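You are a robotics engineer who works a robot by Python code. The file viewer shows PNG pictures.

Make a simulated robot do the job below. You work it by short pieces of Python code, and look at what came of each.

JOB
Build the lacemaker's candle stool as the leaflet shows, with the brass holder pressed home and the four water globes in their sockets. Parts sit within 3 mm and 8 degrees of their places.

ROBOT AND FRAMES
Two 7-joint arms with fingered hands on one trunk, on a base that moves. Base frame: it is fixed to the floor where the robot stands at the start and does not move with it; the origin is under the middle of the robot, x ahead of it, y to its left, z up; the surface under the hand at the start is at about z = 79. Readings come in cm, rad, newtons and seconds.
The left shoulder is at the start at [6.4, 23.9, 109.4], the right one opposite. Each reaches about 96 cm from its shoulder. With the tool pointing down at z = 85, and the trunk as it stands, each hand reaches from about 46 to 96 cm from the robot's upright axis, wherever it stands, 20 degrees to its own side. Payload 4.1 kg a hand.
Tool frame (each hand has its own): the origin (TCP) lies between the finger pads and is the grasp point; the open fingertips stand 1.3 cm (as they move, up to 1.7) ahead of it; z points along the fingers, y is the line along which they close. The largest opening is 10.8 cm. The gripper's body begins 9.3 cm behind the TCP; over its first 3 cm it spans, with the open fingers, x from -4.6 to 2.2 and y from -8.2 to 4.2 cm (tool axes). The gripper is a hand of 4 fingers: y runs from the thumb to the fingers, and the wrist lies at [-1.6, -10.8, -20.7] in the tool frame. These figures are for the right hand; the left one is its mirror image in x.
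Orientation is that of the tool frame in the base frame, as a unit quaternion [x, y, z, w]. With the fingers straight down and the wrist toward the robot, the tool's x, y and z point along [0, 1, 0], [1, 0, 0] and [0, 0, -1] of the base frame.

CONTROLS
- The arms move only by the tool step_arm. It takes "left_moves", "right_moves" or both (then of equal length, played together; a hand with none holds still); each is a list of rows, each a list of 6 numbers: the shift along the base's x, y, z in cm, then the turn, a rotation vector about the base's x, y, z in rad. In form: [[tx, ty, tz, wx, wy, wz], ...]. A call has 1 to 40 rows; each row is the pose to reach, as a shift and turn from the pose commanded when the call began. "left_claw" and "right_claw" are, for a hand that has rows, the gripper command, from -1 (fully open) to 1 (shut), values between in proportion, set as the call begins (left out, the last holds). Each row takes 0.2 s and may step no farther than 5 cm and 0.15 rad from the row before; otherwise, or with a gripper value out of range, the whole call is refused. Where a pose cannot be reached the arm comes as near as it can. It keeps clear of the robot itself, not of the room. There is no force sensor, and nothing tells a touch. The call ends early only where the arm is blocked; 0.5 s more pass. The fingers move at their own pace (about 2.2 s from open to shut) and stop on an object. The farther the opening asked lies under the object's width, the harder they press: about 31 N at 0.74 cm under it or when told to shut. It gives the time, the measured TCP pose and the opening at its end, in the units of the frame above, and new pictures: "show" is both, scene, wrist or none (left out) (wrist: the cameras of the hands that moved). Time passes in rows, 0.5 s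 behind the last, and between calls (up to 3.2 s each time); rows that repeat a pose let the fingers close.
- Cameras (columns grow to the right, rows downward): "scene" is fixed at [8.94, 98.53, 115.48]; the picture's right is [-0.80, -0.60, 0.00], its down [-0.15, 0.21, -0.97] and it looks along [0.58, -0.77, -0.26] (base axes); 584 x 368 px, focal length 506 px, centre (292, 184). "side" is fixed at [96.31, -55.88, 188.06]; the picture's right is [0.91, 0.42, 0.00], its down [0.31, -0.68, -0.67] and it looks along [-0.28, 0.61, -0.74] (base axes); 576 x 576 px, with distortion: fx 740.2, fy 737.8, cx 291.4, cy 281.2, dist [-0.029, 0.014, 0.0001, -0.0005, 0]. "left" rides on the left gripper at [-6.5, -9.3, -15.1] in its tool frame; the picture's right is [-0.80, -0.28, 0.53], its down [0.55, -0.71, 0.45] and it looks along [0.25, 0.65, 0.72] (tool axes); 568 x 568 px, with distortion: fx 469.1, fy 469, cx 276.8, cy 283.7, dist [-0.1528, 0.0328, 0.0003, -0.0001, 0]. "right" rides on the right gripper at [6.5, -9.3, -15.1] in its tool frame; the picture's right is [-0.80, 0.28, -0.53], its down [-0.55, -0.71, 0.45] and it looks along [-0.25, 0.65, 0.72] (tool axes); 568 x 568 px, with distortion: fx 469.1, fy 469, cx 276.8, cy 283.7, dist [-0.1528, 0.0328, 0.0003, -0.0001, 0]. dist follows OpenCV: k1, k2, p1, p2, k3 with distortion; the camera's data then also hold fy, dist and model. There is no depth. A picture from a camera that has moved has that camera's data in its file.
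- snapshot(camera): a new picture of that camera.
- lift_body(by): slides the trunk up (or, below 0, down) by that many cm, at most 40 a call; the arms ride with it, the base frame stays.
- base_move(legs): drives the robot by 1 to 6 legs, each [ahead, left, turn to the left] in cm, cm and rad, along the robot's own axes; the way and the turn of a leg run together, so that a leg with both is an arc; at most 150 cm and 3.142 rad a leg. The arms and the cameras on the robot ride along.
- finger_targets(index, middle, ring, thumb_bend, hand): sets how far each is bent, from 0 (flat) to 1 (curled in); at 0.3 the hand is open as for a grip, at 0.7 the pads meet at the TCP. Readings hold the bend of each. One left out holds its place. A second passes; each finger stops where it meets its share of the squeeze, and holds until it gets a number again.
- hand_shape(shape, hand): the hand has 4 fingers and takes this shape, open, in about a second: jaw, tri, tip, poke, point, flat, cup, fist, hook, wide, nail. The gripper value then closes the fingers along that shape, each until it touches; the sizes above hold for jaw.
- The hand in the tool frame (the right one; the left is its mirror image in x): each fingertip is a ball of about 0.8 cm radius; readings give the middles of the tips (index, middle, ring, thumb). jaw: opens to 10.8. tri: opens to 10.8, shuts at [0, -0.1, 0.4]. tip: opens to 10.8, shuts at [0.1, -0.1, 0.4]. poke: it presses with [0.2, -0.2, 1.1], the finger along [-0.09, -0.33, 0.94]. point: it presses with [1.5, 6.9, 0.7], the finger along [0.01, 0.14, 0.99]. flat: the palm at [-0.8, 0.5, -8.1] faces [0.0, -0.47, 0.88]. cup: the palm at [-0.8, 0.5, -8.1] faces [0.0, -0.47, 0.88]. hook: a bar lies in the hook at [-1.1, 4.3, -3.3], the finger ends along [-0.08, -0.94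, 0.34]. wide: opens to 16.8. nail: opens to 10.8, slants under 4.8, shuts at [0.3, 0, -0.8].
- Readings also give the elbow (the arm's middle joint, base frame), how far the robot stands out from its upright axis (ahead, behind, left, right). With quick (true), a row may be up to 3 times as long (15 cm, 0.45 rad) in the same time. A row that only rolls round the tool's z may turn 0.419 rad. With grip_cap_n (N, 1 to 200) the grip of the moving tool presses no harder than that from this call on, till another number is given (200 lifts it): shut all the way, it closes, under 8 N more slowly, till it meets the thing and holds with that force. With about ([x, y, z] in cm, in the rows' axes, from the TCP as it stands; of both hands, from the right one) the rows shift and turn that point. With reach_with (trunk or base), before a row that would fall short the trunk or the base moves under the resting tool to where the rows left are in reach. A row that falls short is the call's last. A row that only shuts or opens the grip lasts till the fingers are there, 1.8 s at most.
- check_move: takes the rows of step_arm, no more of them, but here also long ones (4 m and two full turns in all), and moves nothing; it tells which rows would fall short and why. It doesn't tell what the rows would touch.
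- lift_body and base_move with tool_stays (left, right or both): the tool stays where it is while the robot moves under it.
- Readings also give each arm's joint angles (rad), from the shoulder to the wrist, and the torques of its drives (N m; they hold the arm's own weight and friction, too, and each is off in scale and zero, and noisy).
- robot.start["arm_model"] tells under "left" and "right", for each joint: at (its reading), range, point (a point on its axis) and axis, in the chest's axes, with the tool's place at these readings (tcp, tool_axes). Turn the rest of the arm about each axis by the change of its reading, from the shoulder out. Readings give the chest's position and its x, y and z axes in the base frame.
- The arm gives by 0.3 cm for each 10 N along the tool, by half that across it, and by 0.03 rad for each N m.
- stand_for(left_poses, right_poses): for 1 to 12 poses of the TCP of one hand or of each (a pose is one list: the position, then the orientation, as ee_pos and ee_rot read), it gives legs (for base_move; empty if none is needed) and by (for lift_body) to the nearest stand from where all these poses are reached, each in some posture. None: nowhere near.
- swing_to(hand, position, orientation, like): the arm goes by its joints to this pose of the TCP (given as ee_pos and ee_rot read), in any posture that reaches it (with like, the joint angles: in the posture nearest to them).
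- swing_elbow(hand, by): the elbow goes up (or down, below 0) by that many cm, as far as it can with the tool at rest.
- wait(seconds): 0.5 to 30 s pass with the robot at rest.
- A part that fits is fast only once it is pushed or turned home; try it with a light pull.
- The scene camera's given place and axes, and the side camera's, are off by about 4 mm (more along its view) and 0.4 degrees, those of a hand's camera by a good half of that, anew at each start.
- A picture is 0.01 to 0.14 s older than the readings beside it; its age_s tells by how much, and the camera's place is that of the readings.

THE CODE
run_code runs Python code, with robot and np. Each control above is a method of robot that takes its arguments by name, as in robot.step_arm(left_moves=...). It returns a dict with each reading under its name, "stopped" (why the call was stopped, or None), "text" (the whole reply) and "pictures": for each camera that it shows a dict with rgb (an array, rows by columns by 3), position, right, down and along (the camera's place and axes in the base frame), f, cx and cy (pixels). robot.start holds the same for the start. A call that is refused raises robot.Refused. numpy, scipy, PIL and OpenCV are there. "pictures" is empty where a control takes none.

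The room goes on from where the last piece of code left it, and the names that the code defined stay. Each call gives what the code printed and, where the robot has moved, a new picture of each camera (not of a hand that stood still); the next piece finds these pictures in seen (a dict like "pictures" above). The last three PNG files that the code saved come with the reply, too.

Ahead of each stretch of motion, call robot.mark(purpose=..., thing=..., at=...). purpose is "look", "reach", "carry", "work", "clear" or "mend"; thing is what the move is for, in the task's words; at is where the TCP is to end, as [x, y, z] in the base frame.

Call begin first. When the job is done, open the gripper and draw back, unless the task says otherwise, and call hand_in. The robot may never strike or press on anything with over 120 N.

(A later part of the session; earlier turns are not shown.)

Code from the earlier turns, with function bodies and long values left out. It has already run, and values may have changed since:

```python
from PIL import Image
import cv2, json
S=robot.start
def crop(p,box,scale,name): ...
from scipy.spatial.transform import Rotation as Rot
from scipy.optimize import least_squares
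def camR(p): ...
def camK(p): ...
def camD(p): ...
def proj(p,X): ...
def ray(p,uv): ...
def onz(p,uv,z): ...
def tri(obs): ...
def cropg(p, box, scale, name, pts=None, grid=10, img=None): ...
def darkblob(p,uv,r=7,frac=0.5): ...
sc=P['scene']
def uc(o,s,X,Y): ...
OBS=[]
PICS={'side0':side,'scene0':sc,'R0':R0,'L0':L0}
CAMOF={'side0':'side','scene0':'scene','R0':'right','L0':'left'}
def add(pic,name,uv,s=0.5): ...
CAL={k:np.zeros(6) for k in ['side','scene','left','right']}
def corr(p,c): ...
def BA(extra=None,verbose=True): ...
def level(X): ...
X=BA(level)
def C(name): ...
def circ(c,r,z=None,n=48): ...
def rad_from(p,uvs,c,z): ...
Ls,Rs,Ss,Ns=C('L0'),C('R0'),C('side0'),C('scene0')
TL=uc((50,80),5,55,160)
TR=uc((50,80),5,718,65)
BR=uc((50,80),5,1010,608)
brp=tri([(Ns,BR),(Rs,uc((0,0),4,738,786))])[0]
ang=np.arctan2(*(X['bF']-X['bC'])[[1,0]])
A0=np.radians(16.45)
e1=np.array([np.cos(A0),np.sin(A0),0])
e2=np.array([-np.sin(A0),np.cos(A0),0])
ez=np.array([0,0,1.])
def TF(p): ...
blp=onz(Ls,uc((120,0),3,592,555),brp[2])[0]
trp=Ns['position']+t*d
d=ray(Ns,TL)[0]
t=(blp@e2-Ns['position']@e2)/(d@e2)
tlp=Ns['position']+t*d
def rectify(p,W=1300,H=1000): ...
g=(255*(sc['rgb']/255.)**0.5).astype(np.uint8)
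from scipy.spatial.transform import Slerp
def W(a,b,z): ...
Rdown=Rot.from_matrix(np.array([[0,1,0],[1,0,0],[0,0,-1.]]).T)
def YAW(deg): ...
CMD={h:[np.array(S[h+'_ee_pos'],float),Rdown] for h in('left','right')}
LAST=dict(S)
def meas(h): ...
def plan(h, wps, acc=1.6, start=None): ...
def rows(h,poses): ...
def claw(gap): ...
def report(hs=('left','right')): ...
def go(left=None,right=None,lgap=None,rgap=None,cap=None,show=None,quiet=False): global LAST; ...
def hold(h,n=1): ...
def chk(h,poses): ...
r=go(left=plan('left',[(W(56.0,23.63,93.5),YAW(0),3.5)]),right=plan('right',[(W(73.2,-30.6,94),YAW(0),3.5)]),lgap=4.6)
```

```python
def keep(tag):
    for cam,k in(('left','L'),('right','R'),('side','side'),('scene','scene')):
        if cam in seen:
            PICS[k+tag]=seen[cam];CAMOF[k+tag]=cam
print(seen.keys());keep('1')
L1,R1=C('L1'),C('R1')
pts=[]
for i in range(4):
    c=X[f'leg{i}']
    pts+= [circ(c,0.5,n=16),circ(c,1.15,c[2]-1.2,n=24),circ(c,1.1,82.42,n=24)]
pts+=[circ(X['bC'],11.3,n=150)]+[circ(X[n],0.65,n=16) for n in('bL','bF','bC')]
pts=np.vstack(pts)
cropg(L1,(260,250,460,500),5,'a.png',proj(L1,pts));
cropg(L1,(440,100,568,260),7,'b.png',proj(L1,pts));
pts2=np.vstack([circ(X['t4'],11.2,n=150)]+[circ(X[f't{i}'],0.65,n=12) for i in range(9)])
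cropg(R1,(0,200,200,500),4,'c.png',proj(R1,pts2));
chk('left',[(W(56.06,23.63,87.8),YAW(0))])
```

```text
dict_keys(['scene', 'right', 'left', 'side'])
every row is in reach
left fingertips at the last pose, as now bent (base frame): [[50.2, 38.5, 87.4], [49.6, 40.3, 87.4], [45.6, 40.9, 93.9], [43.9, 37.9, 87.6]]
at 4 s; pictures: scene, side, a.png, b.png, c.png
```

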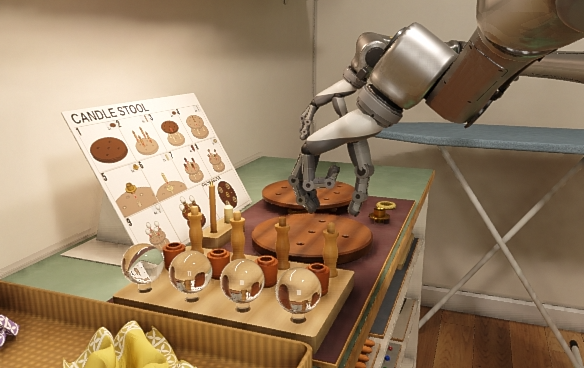

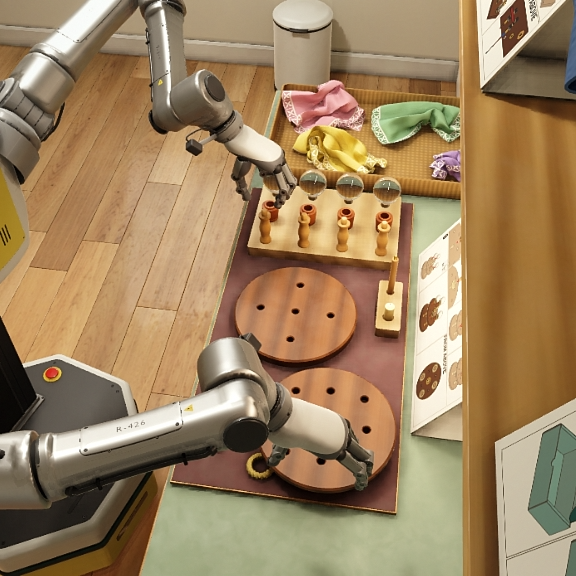

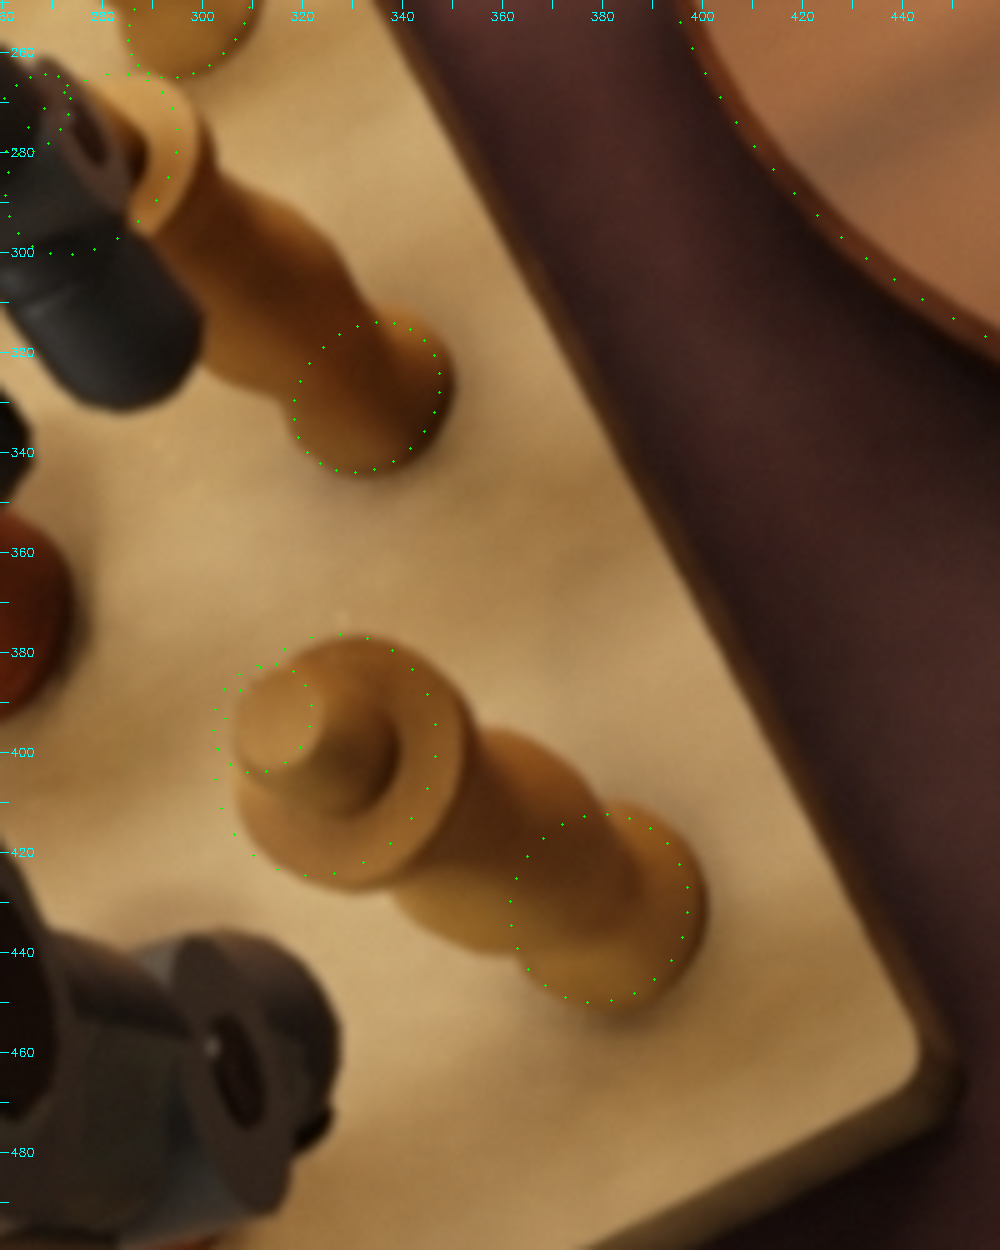

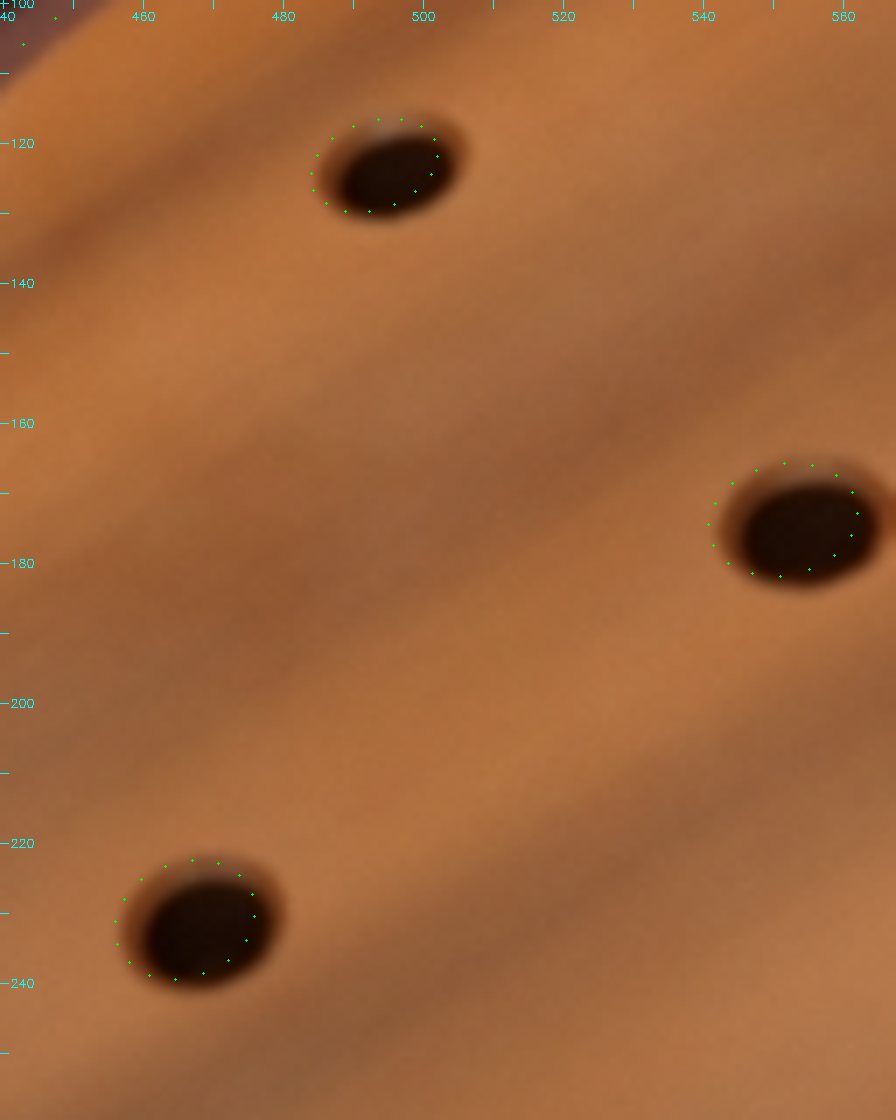

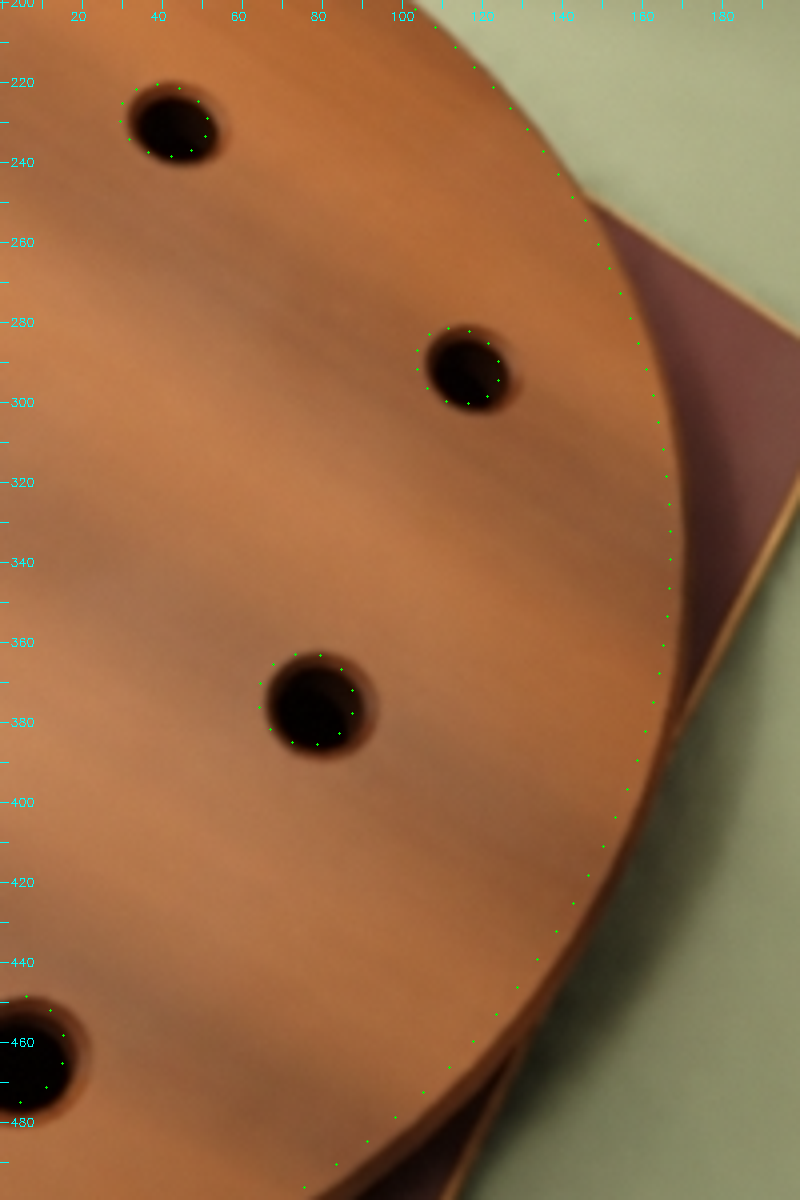

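```python
from scipy.ndimage import map_coordinates, gaussian_filter
def edgefit(p,model,x0,chan=None,sign=1,w=3.0,iters=3,sig=0.8,mask=None,fs=0.4,ret=False,prior=None):
    # model(x)->(pts3d, pts3d slightly outward); finds strongest edge (brighter outward if sign=1, any if 0) along the normal
    img=p['rgb'].astype(float)
    x=np.array(x0,float)
    G=[gaussian_filter(img[...,k],sig) for k in range(3)]
    for it in range(iters):
        a,b=model(x);ua=proj(p,a)
        nrm=proj(p,b)-ua;nrm/=np.linalg.norm(nrm,axis=1,keepdims=True)
        ww=w if it==0 else min(w,2.0)
        s=np.arange(-ww,ww+.01,0.1);q=ua[:,None]+nrm[:,None]*s[None,:,None]
        pr=np.stack([map_coordinates(g,[q[...,1],q[...,0]],order=3,mode='nearest') for g in G],-1)
        d=np.gradient(pr,axis=1)*10
        if sign==0: e=np.linalg.norm(d,axis=-1)
        else: e=sign*(d@np.array(chan if chan is not None else [1,0,0],float))
        k=e.argmax(1);st=e.max(1);ok=(k>0)&(k<len(s)-1)&(ua>2).all(1)&(ua[:,0]<img.shape[1]-3)&(ua[:,1]<img.shape[0]-3)
        if mask is not None: ok&=mask(ua,a)
        tgt=ua+nrm*s[k][:,None];wt=np.sqrt(np.clip(st/np.percentile(st[ok],75),0,1))*ok
        def f(x):
            r=((proj(p,model(x)[0])-tgt)*nrm).sum(1)*wt
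            return r if prior is None else np.r_[r,prior(x)]
        r=least_squares(f,x,loss='cauchy',f_scale=fs);x=r.x
    rms=np.median(np.abs(r.fun[:len(ok)][ok]))
    return (x,rms,tgt[ok]) if ret else (x,rms)
def fitcirc(p,c,r,sign=1,chan=None,w=3,fixr=False,arc=None,n=48,**k):
    ang=np.linspace(0,2*np.pi,n,endpoint=False) if arc is None else np.radians(np.linspace(arc[0],arc[1],n))
    dirs=np.c_[np.cos(ang),np.sin(ang),0*ang]
    def model(x):
        cc=np.array([x[0],x[1],c[2]]);rr=r if fixr else x[2]
        a=cc+rr*dirs
        # image normal of the projected curve
        return a,a+0.01*dirs
    def model2(x):
        a,b=model(x);v=a-p['position'];t=np.c_[-dirs[:,1],dirs[:,0],0*ang]
        nn=np.cross(t,v);nn/=np.linalg.norm(nn,axis=1,keepdims=True);nn*=np.sign((nn*dirs).sum(1))[:,None]
        return a,a+0.01*nn
    out=edgefit(p,model2,[c[0],c[1]]+([] if fixr else [r]),chan,sign,w,**k)
    x=out[0]
    return (np.array([x[0],x[1],c[2]]),r if fixr else x[2])+tuple(out[1:])
def fithole(p,c,r=0.6,w=4):
    # dark core of a chamfered hole; its centre lies about 0.1 under the face
    c=np.array(c,float);c2=c-[0,0,0.0]
    uv=proj(p,c2)[0];rad=int(np.ceil(p['f']*1.1/np.linalg.norm(c-p['position'])))+2
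    try:
        uv=darkblob(p,uv,rad);uv=darkblob(p,uv,rad);c2=onz(p,uv,c2[2])[0]
    except Exception as e: pass
    return fitcirc(p,c2,r,w=min(w,rad/3))
OBS[:]=[o for o in OBS if not(o[1] in('bL','bC','bF','bR','bN') or o[1][0]=='t') or o[0]=='scene0']
X['bN']=2*X['bC']-X['bF']
for pic,names in [('L0',['bF','bL']),('L1',['bF','bL','bC']),('R0',[f't{i}' for i in range(9)]),('R1',['t5','t7','t8']),('side0',[f't{i}' for i in range(9)]),('side1',['bL','bC','bF','bR','bN'])]:
    p=C(pic)
    for n in names:
        c,r_,rms=fithole(p,X[n]);print(pic,n,TF(c-X[n]),round(r_,3),round(rms,2));add(pic,n,proj(p,c)[0],0.3)
for i,(n,dz,r_) in enumerate([('leg0',-1.2,1.15),('leg2',-1.2,1.15),('leg3',-1.2,1.15)]):
    pass
o,s=(260,250),5
add('L1','leg0',uc(o,s,278,719),0.5)
cropg(L1,(180,0,480,240),4.5,'a.png');
```

```text
L0 bF [-0.06  0.07  0.  ] 0.582 0.12
L0 bL [-0.06  0.07  0.  ] 0.596 0.1
L1 bF [-0.32 -0.05  0.  ] 0.584 0.1
L1 bL [-0.28 -0.08  0.  ] 0.601 0.1
L1 bC [-0.3  -0.05  0.  ] 0.599 0.08
R0 t0 [-0.02 -0.01  0.  ] 0.615 0.1
R0 t1 [-0.05  0.    0.  ] 0.624 0.21
R0 t2 [-0.02 -0.    0.  ] 0.593 0.2
R0 t3 [-0.01  0.01  0.  ] 0.637 0.2
R0 t4 [-0.01 -0.    0.  ] 0.621 0.26
R0 t5 [ 0. -0.  0.] 0.587 0.18
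R0 t6 [-0.01  0.01  0.  ] 0.631 0.2
R0 t7 [0.01 0.01 0.  ] 0.629 0.2
R0 t8 [0.02 0.   0.  ] 0.607 0.26
R1 t5 [-0.03 -0.25  0.  ] 0.606 0.15
R1 t7 [-0.02 -0.15  0.  ] 0.671 0.29
R1 t8 [-0.02 -0.23  0.  ] 0.619 0.12
side0 t0 [0. 0. 0.] 0.674 0.0
side0 t1 [0.   0.02 0.  ] 0.668 0.01
side0 t2 [0.01 0.01 0.  ] 0.684 0.09
side0 t3 [ 0.   -0.01  0.  ] 0.674 0.01
side0 t4 [-0.01  0.01  0.  ] 0.689 0.09
side0 t5 [0.02 0.   0.  ] 0.682 0.08
side0 t6 [-0.04  0.01  0.  ] 0.694 0.09
side0 t7 [-0.    0.02  0.  ] 0.706 0.09
side0 t8 [0.02 0.01 0.  ] 0.694 0.09
side1 bL [-0.02  0.01  0.  ] 0.628 0.08
side1 bC [-0.03 -0.    0.  ] 0.644 0.01
side1 bF [-0.01  0.01  0.  ] 0.617 0.0
side1 bR [-0.03 -0.01 -0.  ] 0.623 0.09
side1 bN [-0.02 -0.01 -0.  ] 0.647 0.1
at 4 s; pictures: a.png
```

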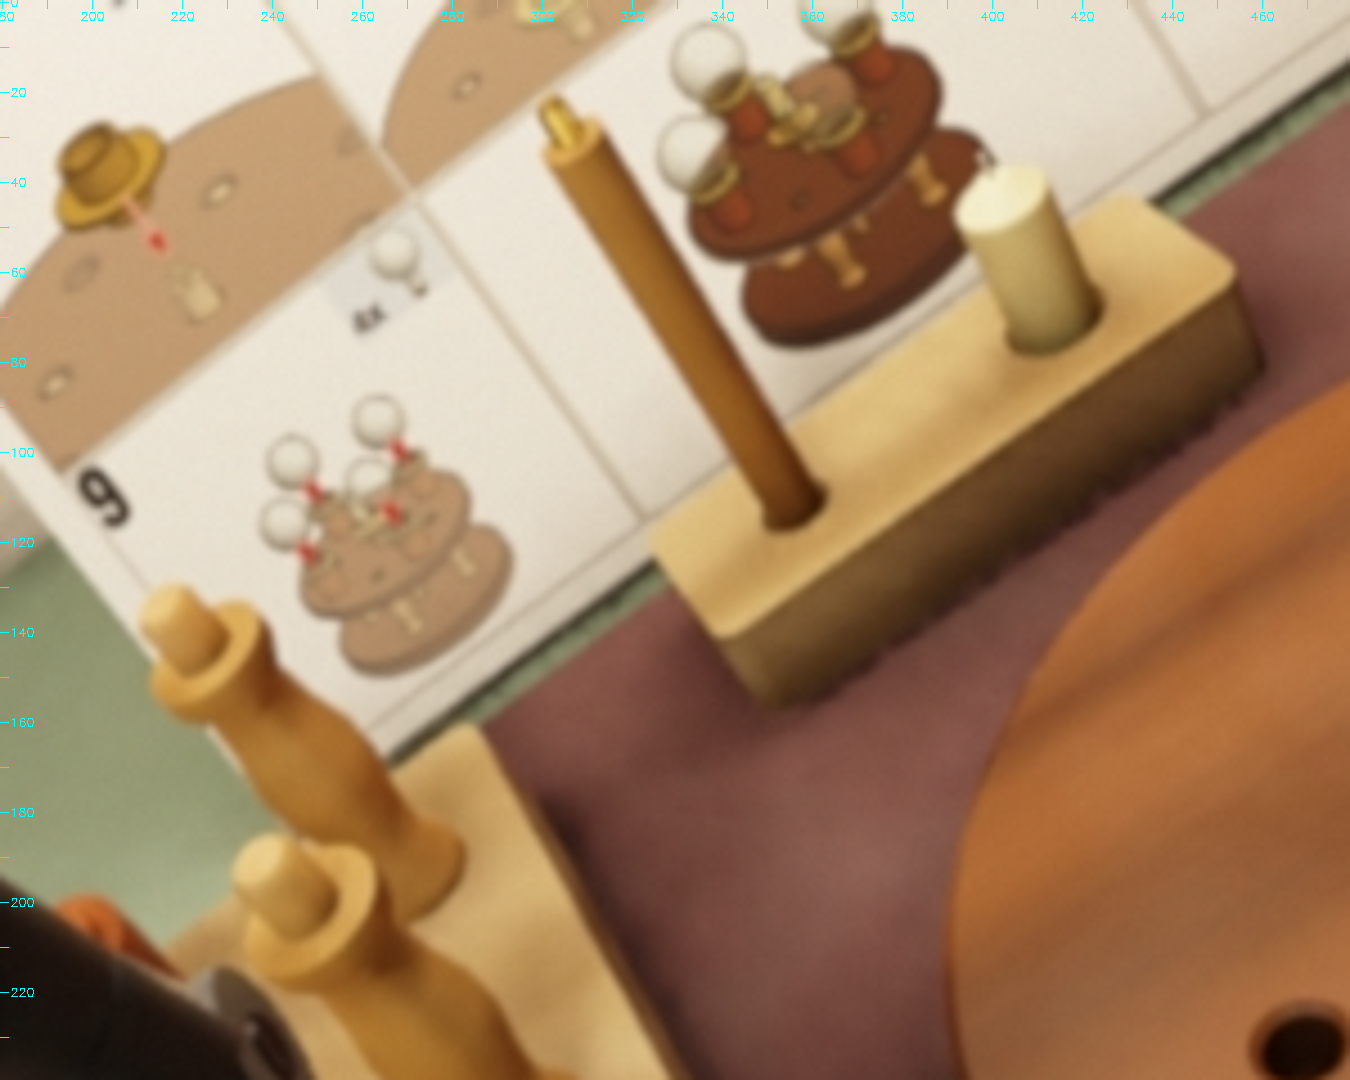

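```python
o,s=(180,0),4.5
for n,q in [('leg3',(166,606)),('leg2',(263,864)),('rodsh',(573,140)),('rodhole',(794,505)),('cantop',(1002,198)),('canhole',(1053,325))]: add('L1',n,uc(o,s,*q),0.7)
POFF={}
def C(name):
    q=corr(PICS[name],CAL[CAMOF[name]])
    return corr(q,POFF[name]) if name in POFF else q
def BA(extra=None,verbose=True,sp=0.03,sr=0.0012):
    cnt={}
    for _,n,_,_ in OBS: cnt[n]=cnt.get(n,0)+1
    names=sorted(n for n in cnt if cnt[n]>=2)
    X0=[tri([(C(p),uv) for p,n2,uv,_ in OBS if n2==n])[0] if n not in X else X[n] for n in names]
    cams=list(CAL);byp={}
    for p,n,uv,s in OBS:
        if n in names: byp.setdefault(p,[]).append((names.index(n),uv,s))
    byp={p:([a for a,_,_ in l],np.array([u for _,u,_ in l]),np.array([s for _,_,s in l])[:,None]) for p,l in byp.items()}
    hp=[p for p in byp if CAMOF[p] in('left','right')];m=24+6*len(hp)
    x0=np.r_[np.concatenate([CAL[c] for c in cams]),np.zeros(6*len(hp)),np.ravel(X0)]
    def f(x):
        Cc=dict(zip(cams,x[:24].reshape(4,6)));O=dict(zip(hp,x[24:m].reshape(-1,6)));XX=x[m:].reshape(-1,3);r=[]
        for p,(ii,uu,ss) in byp.items():
            q=corr(PICS[p],Cc[CAMOF[p]])
            if p in O: q=corr(q,O[p]);r.append(O[p]/np.array([sp]*3+[sr]*3))
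            r.append(((proj(q,XX[ii])-uu)/ss).ravel())
        for c in cams:
            k=1 if c in('side','scene') else 0.55
            r.append(Cc[c]/(k*np.array([.3,.3,.5,.005,.005,.005])))
        if extra: r.append(extra(dict(zip(names,XX))))
        return np.concatenate(r)
    r=least_squares(f,x0,loss='soft_l1',f_scale=2,x_scale='jac',max_nfev=25)
    for c,v in zip(cams,r.x[:24].reshape(4,6)): CAL[c]=v
    for p,v in zip(hp,r.x[24:m].reshape(-1,6)): POFF[p]=v
    if verbose:
        print('rms',np.sqrt(np.mean(r.fun**2)))
        for c in cams: print(c,CAL[c][:3],np.degrees(CAL[c][3:]))
        for c in hp: print(c,POFF[c][:3],np.degrees(POFF[c][3:]))
    return dict(zip(names,r.x[m:].reshape(-1,3)))
X.update(BA(level))
for n in X: print(n,TF(X[n]))
def sphere_outline(p,c,r,n=40):
    v=np.array(c)-p['position'];d=np.linalg.norm(v);v=v/d
    a=np.cross(v,camR(p)[1]);a/=np.linalg.norm(a);b=np.cross(v,a);t=np.linspace(0,2*np.pi,n,endpoint=False)
    return c-v*r*r/d+r*np.sqrt(1-(r/d)**2)*(np.cos(t)[:,None]*a+np.sin(t)[:,None]*b)
def tipsW(h):
    p,r=meas(h);return p+r.apply(LAST[h+'_fingertips'])
L1=corr(PICS['L1'],CAL['left']);R1=corr(PICS['R1'],CAL['right'])
cropg(L1,(200,260,360,500),5,'a.png',proj(L1,np.vstack([sphere_outline(L1,c,0.8) for c in tipsW('left')])));
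cropg(R1,(190,200,380,568),3.2,'b.png',proj(R1,np.vstack([sphere_outline(R1,c,0.8) for c in tipsW('right')])));
```

```text
rms 0.3483251855986407
side [ 0.09 -0.01 -0.47] [-0.   -0.14  0.09]
scene [-0.34 -0.06 -0.32] [ 0.15  0.17 -0.06]
left [ 0.05 -0.09  0.07] [-0.03 -0.03  0.13]
right [0.02 0.09 0.11] [ 0.11 -0.02 -0.11]
L0 [ 0.02  0.01 -0.  ] [ 0.03 -0.07 -0.04]
R0 [0.01 0.01 0.01] [ 0.04 -0.03 -0.03]
L1 [-0.01 -0.01  0.  ] [-0.03  0.06  0.06]
R1 [-0.   -0.   -0.01] [-0.02  0.03  0.01]
bC [64.84  6.03 81.91]
bF [71.45  6.01 81.91]
bL [64.85 12.62 81.91]
bR [64.88 -0.57 81.91]
canhole [82.1   7.03 82.12]
cantop [81.99  6.99 85.29]
cup0 [56.18 30.02 86.24]
cup1 [63.99 30.02 86.24]
cup2 [71.79 29.99 86.25]
cup3 [79.6  29.97 86.25]
glo0 [56.22 37.79 86.3 ]
glo1 [64.01 37.84 86.33]
glo2 [71.83 37.81 86.31]
glo3 [79.62 37.8  86.34]
holdish [ 55.16 -10.69  81.  ]
holtop [ 55.14 -10.59  82.44]
leg0 [56.19 23.54 90.49]
leg1 [63.96 23.49 90.48]
leg2 [71.73 23.49 90.47]
leg3 [79.54 23.44 90.46]
ring0 [ 55.6  -21.41  80.19]
rodhole [82.11 13.18 82.24]
rodsh [82.08 13.17 91.3 ]
t0 [ 67.52 -12.11  83.09]
t1 [ 73.33 -11.32  83.09]
t2 [ 79.13 -12.13  83.08]
t3 [ 66.72 -17.9   83.08]
t4 [ 73.33 -17.92  83.09]
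t5 [ 79.94 -17.95  83.08]
t6 [ 67.54 -23.71  83.09]
t7 [ 73.33 -24.51  83.1 ]
t8 [ 79.11 -23.75  83.09]
bN [58.29  6.04 81.93]
at 4 s; pictures: a.png, b.png
```

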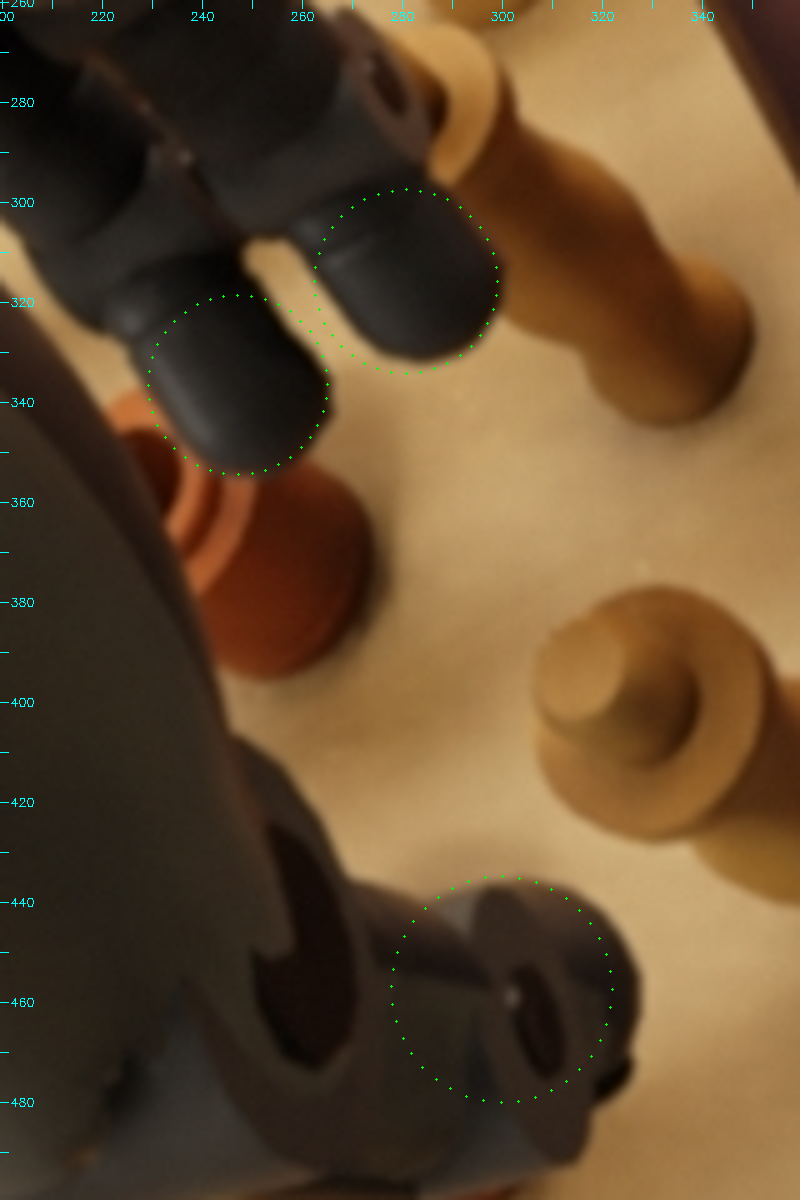

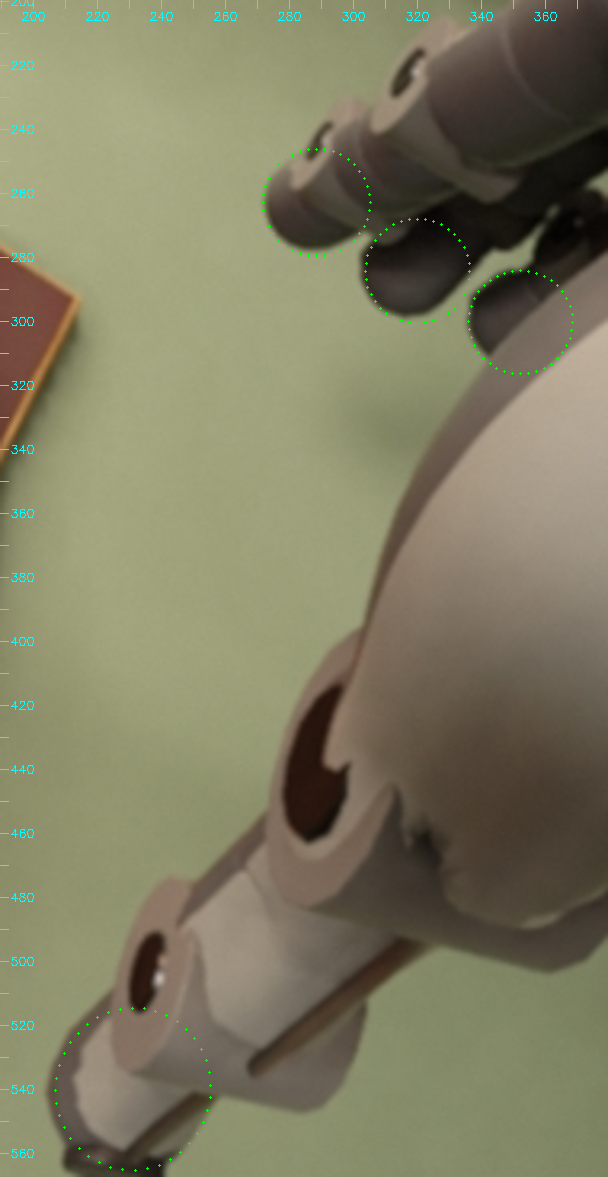

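```python
def bias(h): return meas(h)[0]-CMD[h][0]
tg=W(56.13,23.52,87.7)
robot.mark(purpose='reach',thing='first leg',at=list(tg))
go(left=plan('left',[(tg-bias('left')*[1,1,0],None,2.0)]))
print(TF(meas('left')[0]-tg))
if np.linalg.norm((meas('left')[0]-tg)[:2])<0.2:
    r=go(left=hold('left',1),lgap=0,cap=15)
    print(r['left_bend'],r['left_joint angles'])
```

```text
t 5.6 rows 4
left table [56.05 23.52 87.7 ] err [-0.22  0.04  0.  ] rot err deg [0.09 0.07 0.06] gap 4.63
   tips [[-0.9, 3.02, 0.44], [1.05, 3.14, 0.46], [2.63, -0.72, -6.01], [0.31, -3.1, 0.28]] torq [10.0, 6.36, 7.57, -0.89, -0.94, -0.01, -0.11]
[-0.08  0.    0.  ]
t 7.9 rows 1
left table [56.22 23.43 87.74] err [-0.04 -0.05  0.04] rot err deg [ 0.    0.   -0.03] gap 0.98
   tips [[-1.13, 0.94, 0.45], [0.87, 1.16, 0.32], [2.71, -0.69, -6.58], [-0.05, -1.62, 0.32]] torq [9.03, 6.54, 7.1, 0.75, -0.88, 0.15, 0.0]
[0.69, 0.67, 0.99, 0.63] [-0.998, 2.059, 0.597, 2.494, 0.668, -0.97, 1.782]
at 8 s; pictures: scene, left, side
```

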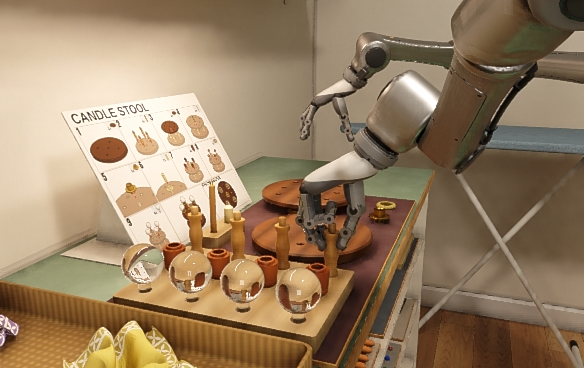

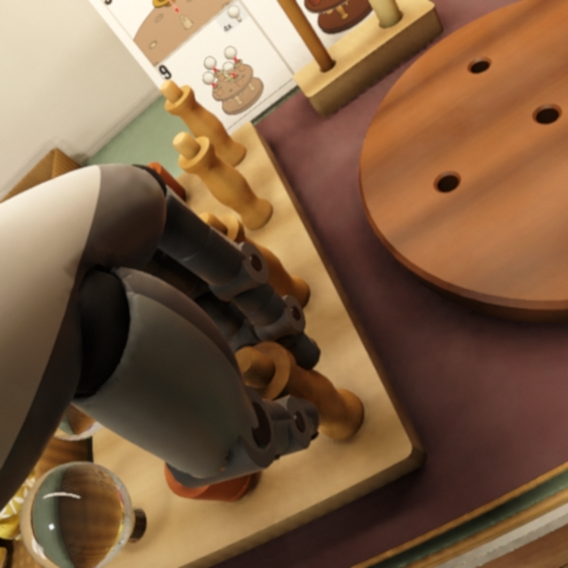

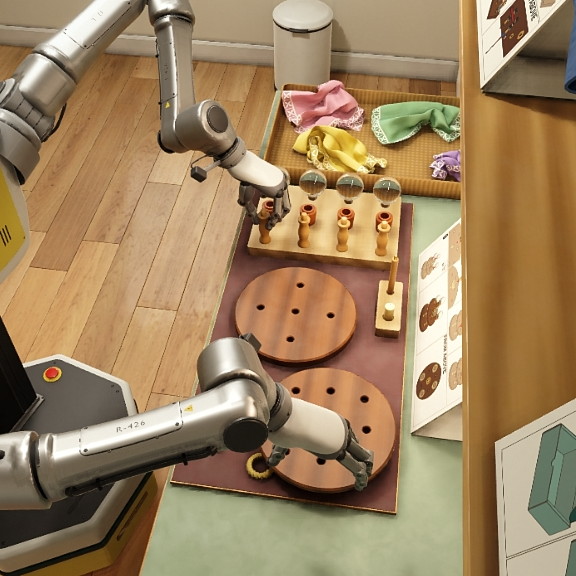

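```python
import time
keep('2');L2=C('L2')
def frame(ax):
    ax=np.array(ax,float);ax/=np.linalg.norm(ax);a=e1-ax*(e1@ax);a/=np.linalg.norm(a);return a,np.cross(ax,a),ax
def dens(prof,step=0.06):
    prof=np.array(prof,float);out=[]
    for a,b in zip(prof[:-1],prof[1:]):
        n=max(1,int(np.ceil(np.linalg.norm(b-a)/step)))
        out+=[a+(b-a)*t for t in np.arange(n)/n]
    return np.array(out+[prof[-1]])
def sor(prof,o,ax,hr=None):
    a,b,c=frame(ax)
    return o+hr[:,0:1]*c+hr[:,1:2]*(np.cos(hr[:,2:3])*a+np.sin(hr[:,2:3])*b)
def silh(p,prof,o,ax,npts=120):
    # returns rows (h,r,phi) of points on the outer outline and their image normals
    d=dens(prof);ph=np.linspace(0,2*np.pi,90,endpoint=False)
    hr=np.c_[np.repeat(d,len(ph),0),np.tile(ph,len(d))]
    uv=proj(p,sor(prof,o,ax,hr));lo=uv.min(0)-3;sc_=600/(uv.max(0)-lo+3).max()
    q=(uv-lo)*sc_;im=np.zeros((610,610),np.uint8)
    Q=q.reshape(len(d),len(ph),2)
    for k in range(len(d)-1): cv2.fillConvexPoly(im,cv2.convexHull(np.round(Q[k:k+2].reshape(-1,2)*16).astype(np.int32)),255,shift=4)
    cs=max(cv2.findContours(im,cv2.RETR_EXTERNAL,cv2.CHAIN_APPROX_NONE)[0],key=len)[:,0].astype(float)
    from scipy.spatial import cKDTree
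    g=gaussian_filter(im.astype(float),4);gy,gx=np.gradient(g)
    ii=np.linspace(0,len(cs),npts,endpoint=False).astype(int);c=cs[ii]
    nr=-np.c_[gx[c[:,1].astype(int),c[:,0].astype(int)],gy[c[:,1].astype(int),c[:,0].astype(int)]];nr/=np.linalg.norm(nr,axis=1,keepdims=True)
    _,nn=cKDTree(q).query(c+nr*1.0,k=12)
    best=[nn[i][np.argmax(q[nn[i]]@nr[i])] for i in range(len(c))]
    return hr[best],nr
LEG=[(-1.2,0.42),(-1.0,0.52),(0,0.52),(0,1.15),(0.45,1.15),(1.0,0.85),(1.6,0.8),(2.5,1.0),(3.5,1.1),(4.5,1.0),(5.5,0.8),(6.1,0.85),(6.65,1.15),(7.1,1.15),(7.1,0.52),(8.1,0.52),(8.3,0.42)]
def outline(p,prof,o,ax=ez,n=120): return proj(p,sor(prof,o,ax,silh(p,prof,o,ax,n)[0]))
Ns=C('scene0');L1=C('L1')
def foot(i): return np.array([*X[f'leg{i}'][:2],82.2])
cropg(L2,(160,60,380,460),3.5,'a.png',np.vstack([outline(L2,LEG[3:],foot(i)) for i in range(4)]));
cropg(L1,(290,360,420,470),8,'b.png',np.vstack([outline(L1,LEG[3:],foot(0)),proj(L1,circ(foot(0),1.15,89.3))]));
cropg(Ns,(260,205,350,285),12,'c.png',np.vstack([outline(Ns,LEG[3:],foot(i),n=60) for i in range(2)]));
```

```text
at 8 s; pictures: a.png, b.png, c.png
```

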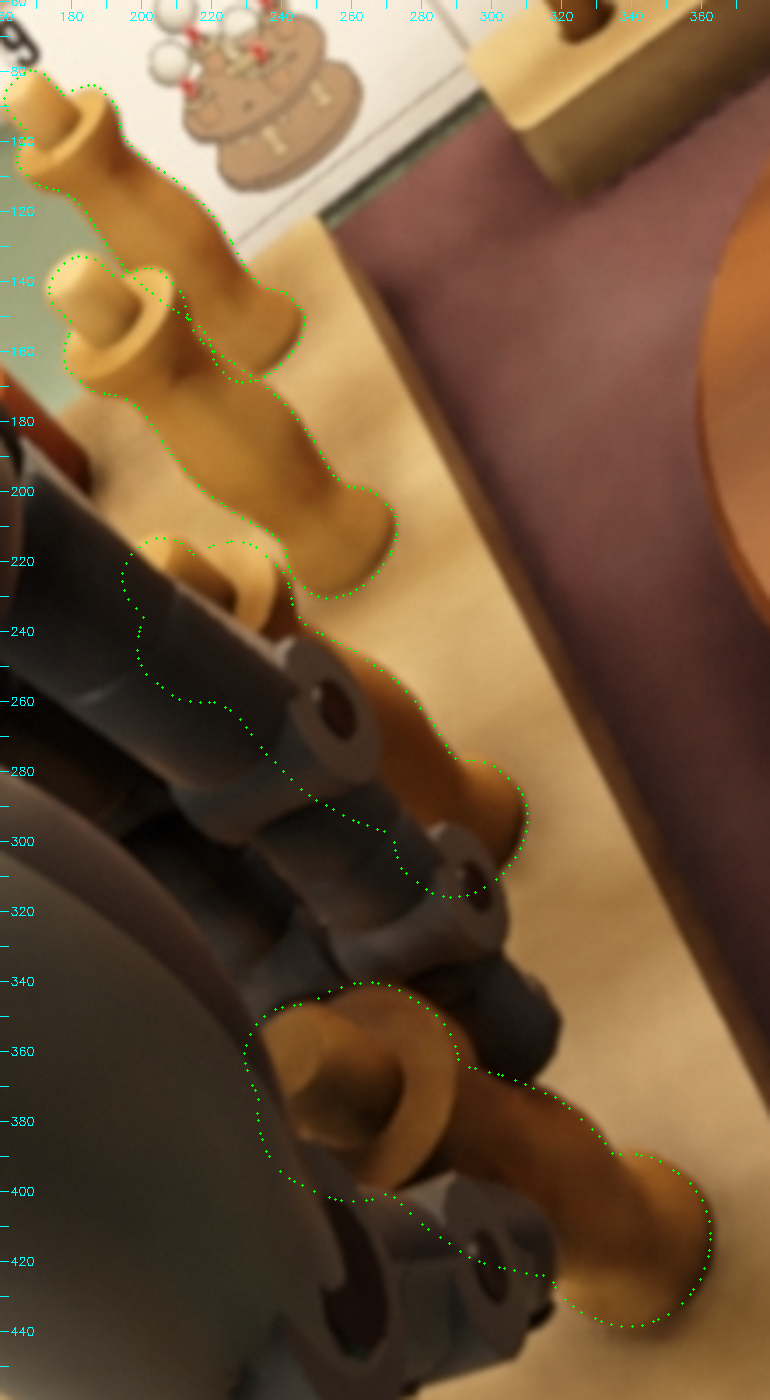

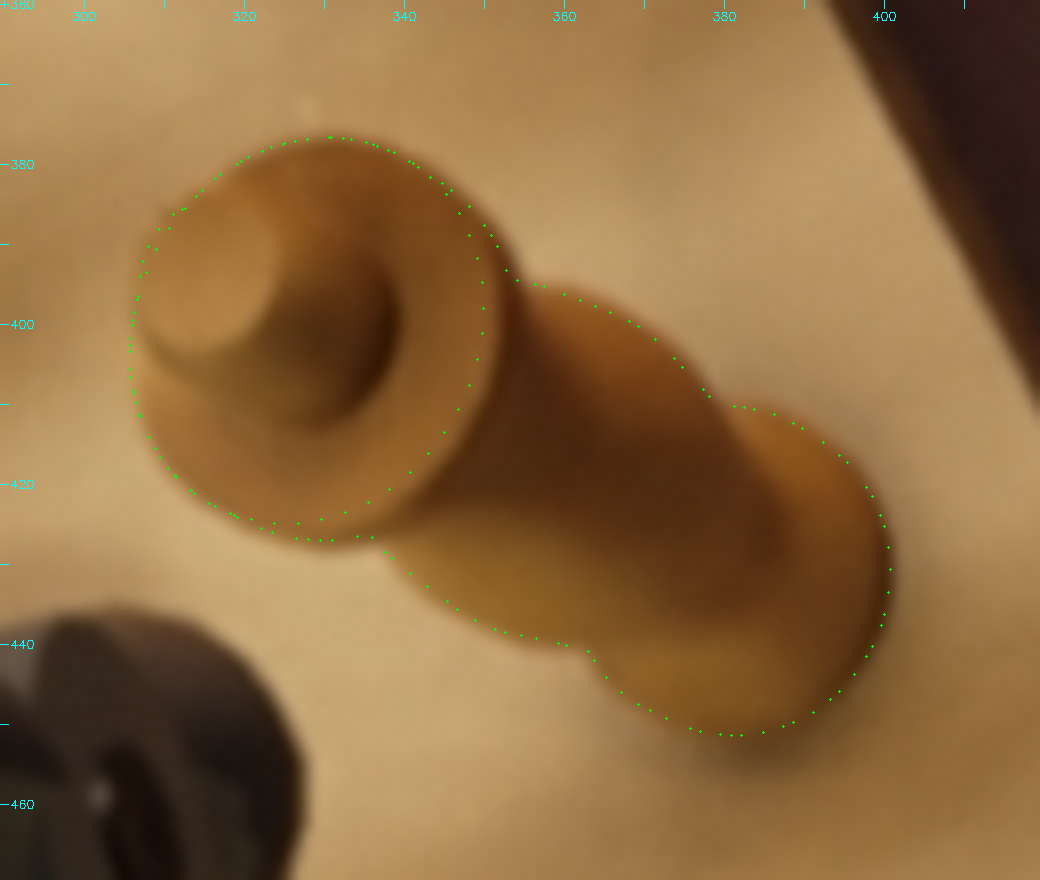

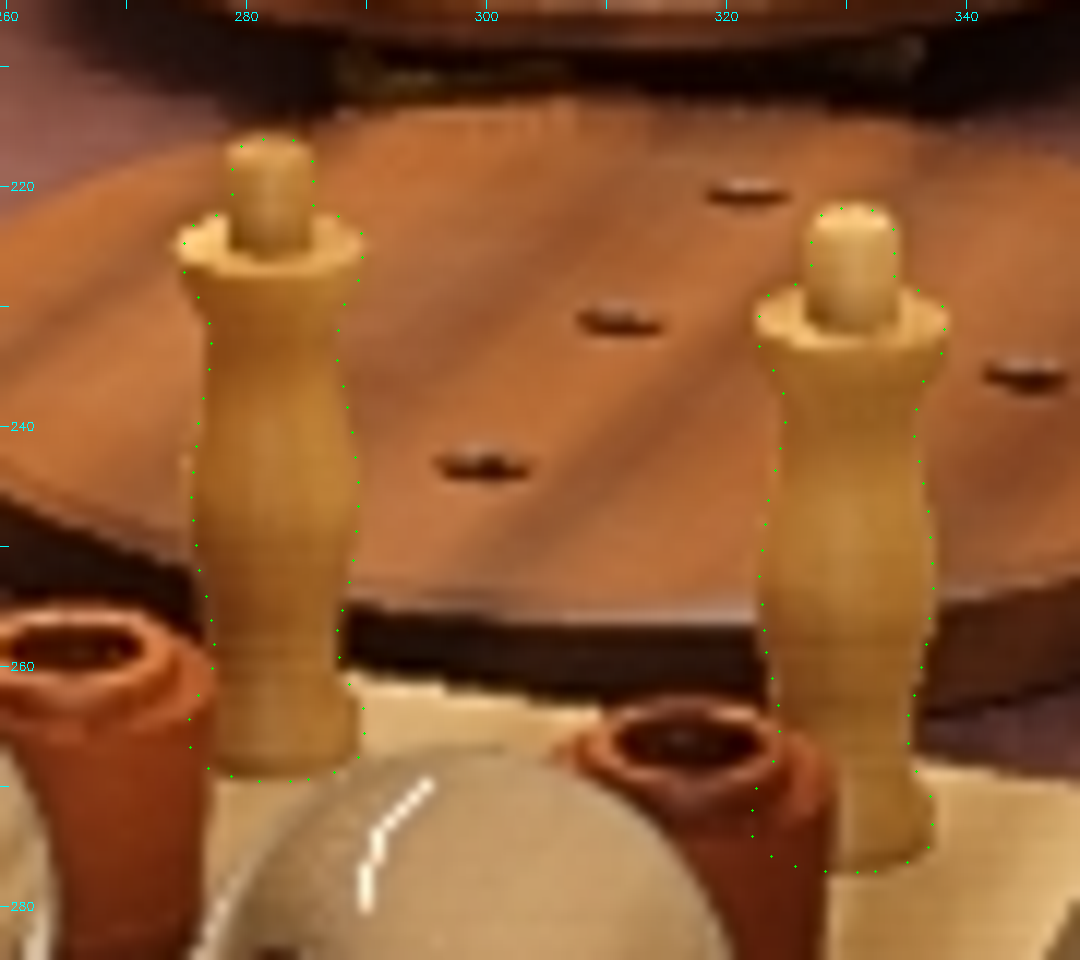

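```python
LEG=[(-1.2,0.42),(-1.0,0.55),(0,0.55),(0,1.16),(0.45,1.16),(1.0,0.88),(1.6,0.82),(2.5,1.02),(3.5,1.12),(4.5,1.0),(5.5,0.85),(6.1,0.88),(6.6,1.18),(7.05,1.18),(7.05,0.55),(8.05,0.55),(8.28,0.42)]
def totool(h,pt): p,r=meas(h);return r.inv().apply(np.array(pt)-p)
def fromtool(h,q): p,r=meas(h);return p+r.apply(q)
HELD=totool('left',foot(0));print(HELD)
def tcpfor(pt,R,held): return np.array(pt)-R.apply(held)
tg=tcpfor(X['bR']+[0,0,2.8],YAW(0),HELD)
robot.mark(purpose='carry',thing='first leg',at=list(tg-[0,0,2.8]))
p0=CMD['left'][0]
go(left=plan('left',[(p0+[0,0,2.0],None,1.2,0),(p0+[0,0,4.2],None,2.5,2),(tg+[0,0,0.6],None,3.5,0.5),(tg,None,1.5)]));
```

```text
[ 0.11 -0.03  5.54]
t 10.9 rows 12
left table [62.56  6.3  90.78] err [-2.36  6.98  0.53] rot err deg [0.14 0.39 0.06] gap 0.92
   tips [[-0.92, 1.0, 0.53], [0.86, 0.98, 0.36], [2.7, -0.51, -7.11], [-0.05, -1.62, 0.32]] torq [16.94, -0.92, 7.77, -2.68, -1.05, -0.18, -0.07]
at 11 s; pictures: scene, left, side
```

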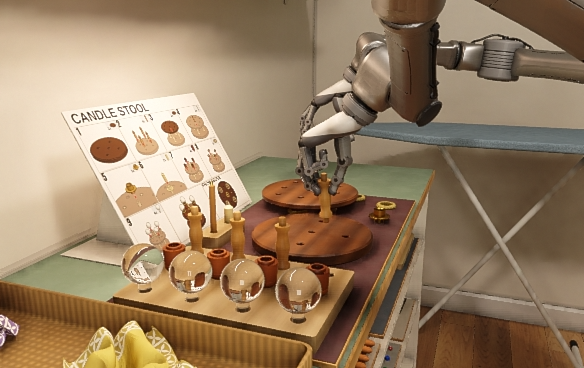

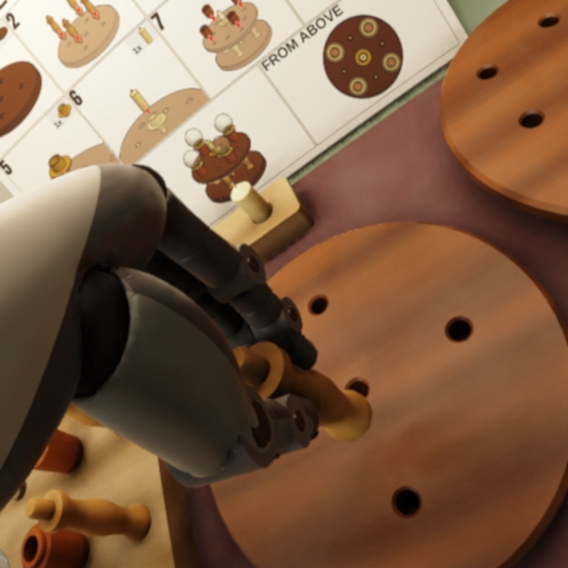

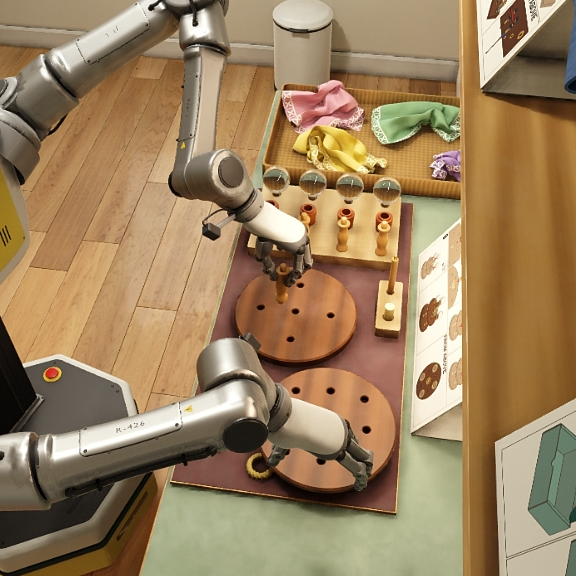

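```python
print(LAST['text']);keep('3')
```

```text
t: 10.9
left_ee_pos: [58.21, 23.76, 90.78]
left_ee_rot: [0.598, 0.801, -0.002, -0.003]
left_finger_gap: 0.92
left_shape: tri
left_bend: [0.68, 0.68, 1.0, 0.63]
left_fingertips: [[-0.92, 1.0, 0.53], [0.86, 0.98, 0.36], [2.7, -0.51, -7.11], [-0.05, -1.62, 0.32]]
left_joint angles: [-1.152, 2.553, 1.007, 2.255, 0.974, -1.058, 1.948]
left_joint torques: [16.94, -0.92, 7.77, -2.68, -1.05, -0.18, -0.07]
left_elbow: [29.74, 47.82, 127.27]
left hand out of reach, approached as far as the arm can: row 9 (row 9: joint 1, 2 at its end (1 is at the shoulder); short by 2.4 cm and 0.0 rad)
right_ee_pos: [78.7, -8.7, 94.07]
right_ee_rot: [0.599, 0.801, -0.002, 0.001]
right_finger_gap: 10.79
right_shape: jaw
right_bend: [0.3, 0.3, 0.3, 0.3]
right_fingertips: [[0.89, 6.14, 0.44], [-1.05, 6.18, 0.44], [-2.81, 6.17, 0.04], [-0.71, -6.15, 0.23]]
right_joint angles: [1.491, 0.74, -1.171, 1.14, -1.84, 1.091, -2.676]
right_joint torques: [28.71, 10.13, 8.55, -0.78, 0.25, -0.73, 0.03]
right_elbow: [44.97, -36.69, 113.5]
left joints allow a turn about the tool's z of: [0.873, 0.0]
trunk travel left (down, up): [-59.7, 34.3]
robot x, y, heading: [-0.16, -0.09, 0.001]
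stands out: [87.1, 28.9, 55.9, 44.2]
chest position: [0.63, 0.06, 108.93]
chest axes: [[1.0, 0.0, -0.0046], [0.0, 1.0, -0.0005], [0.0046, 0.0005, 1.0]]
at 11 s; pictures: none, as the robot has not moved
```

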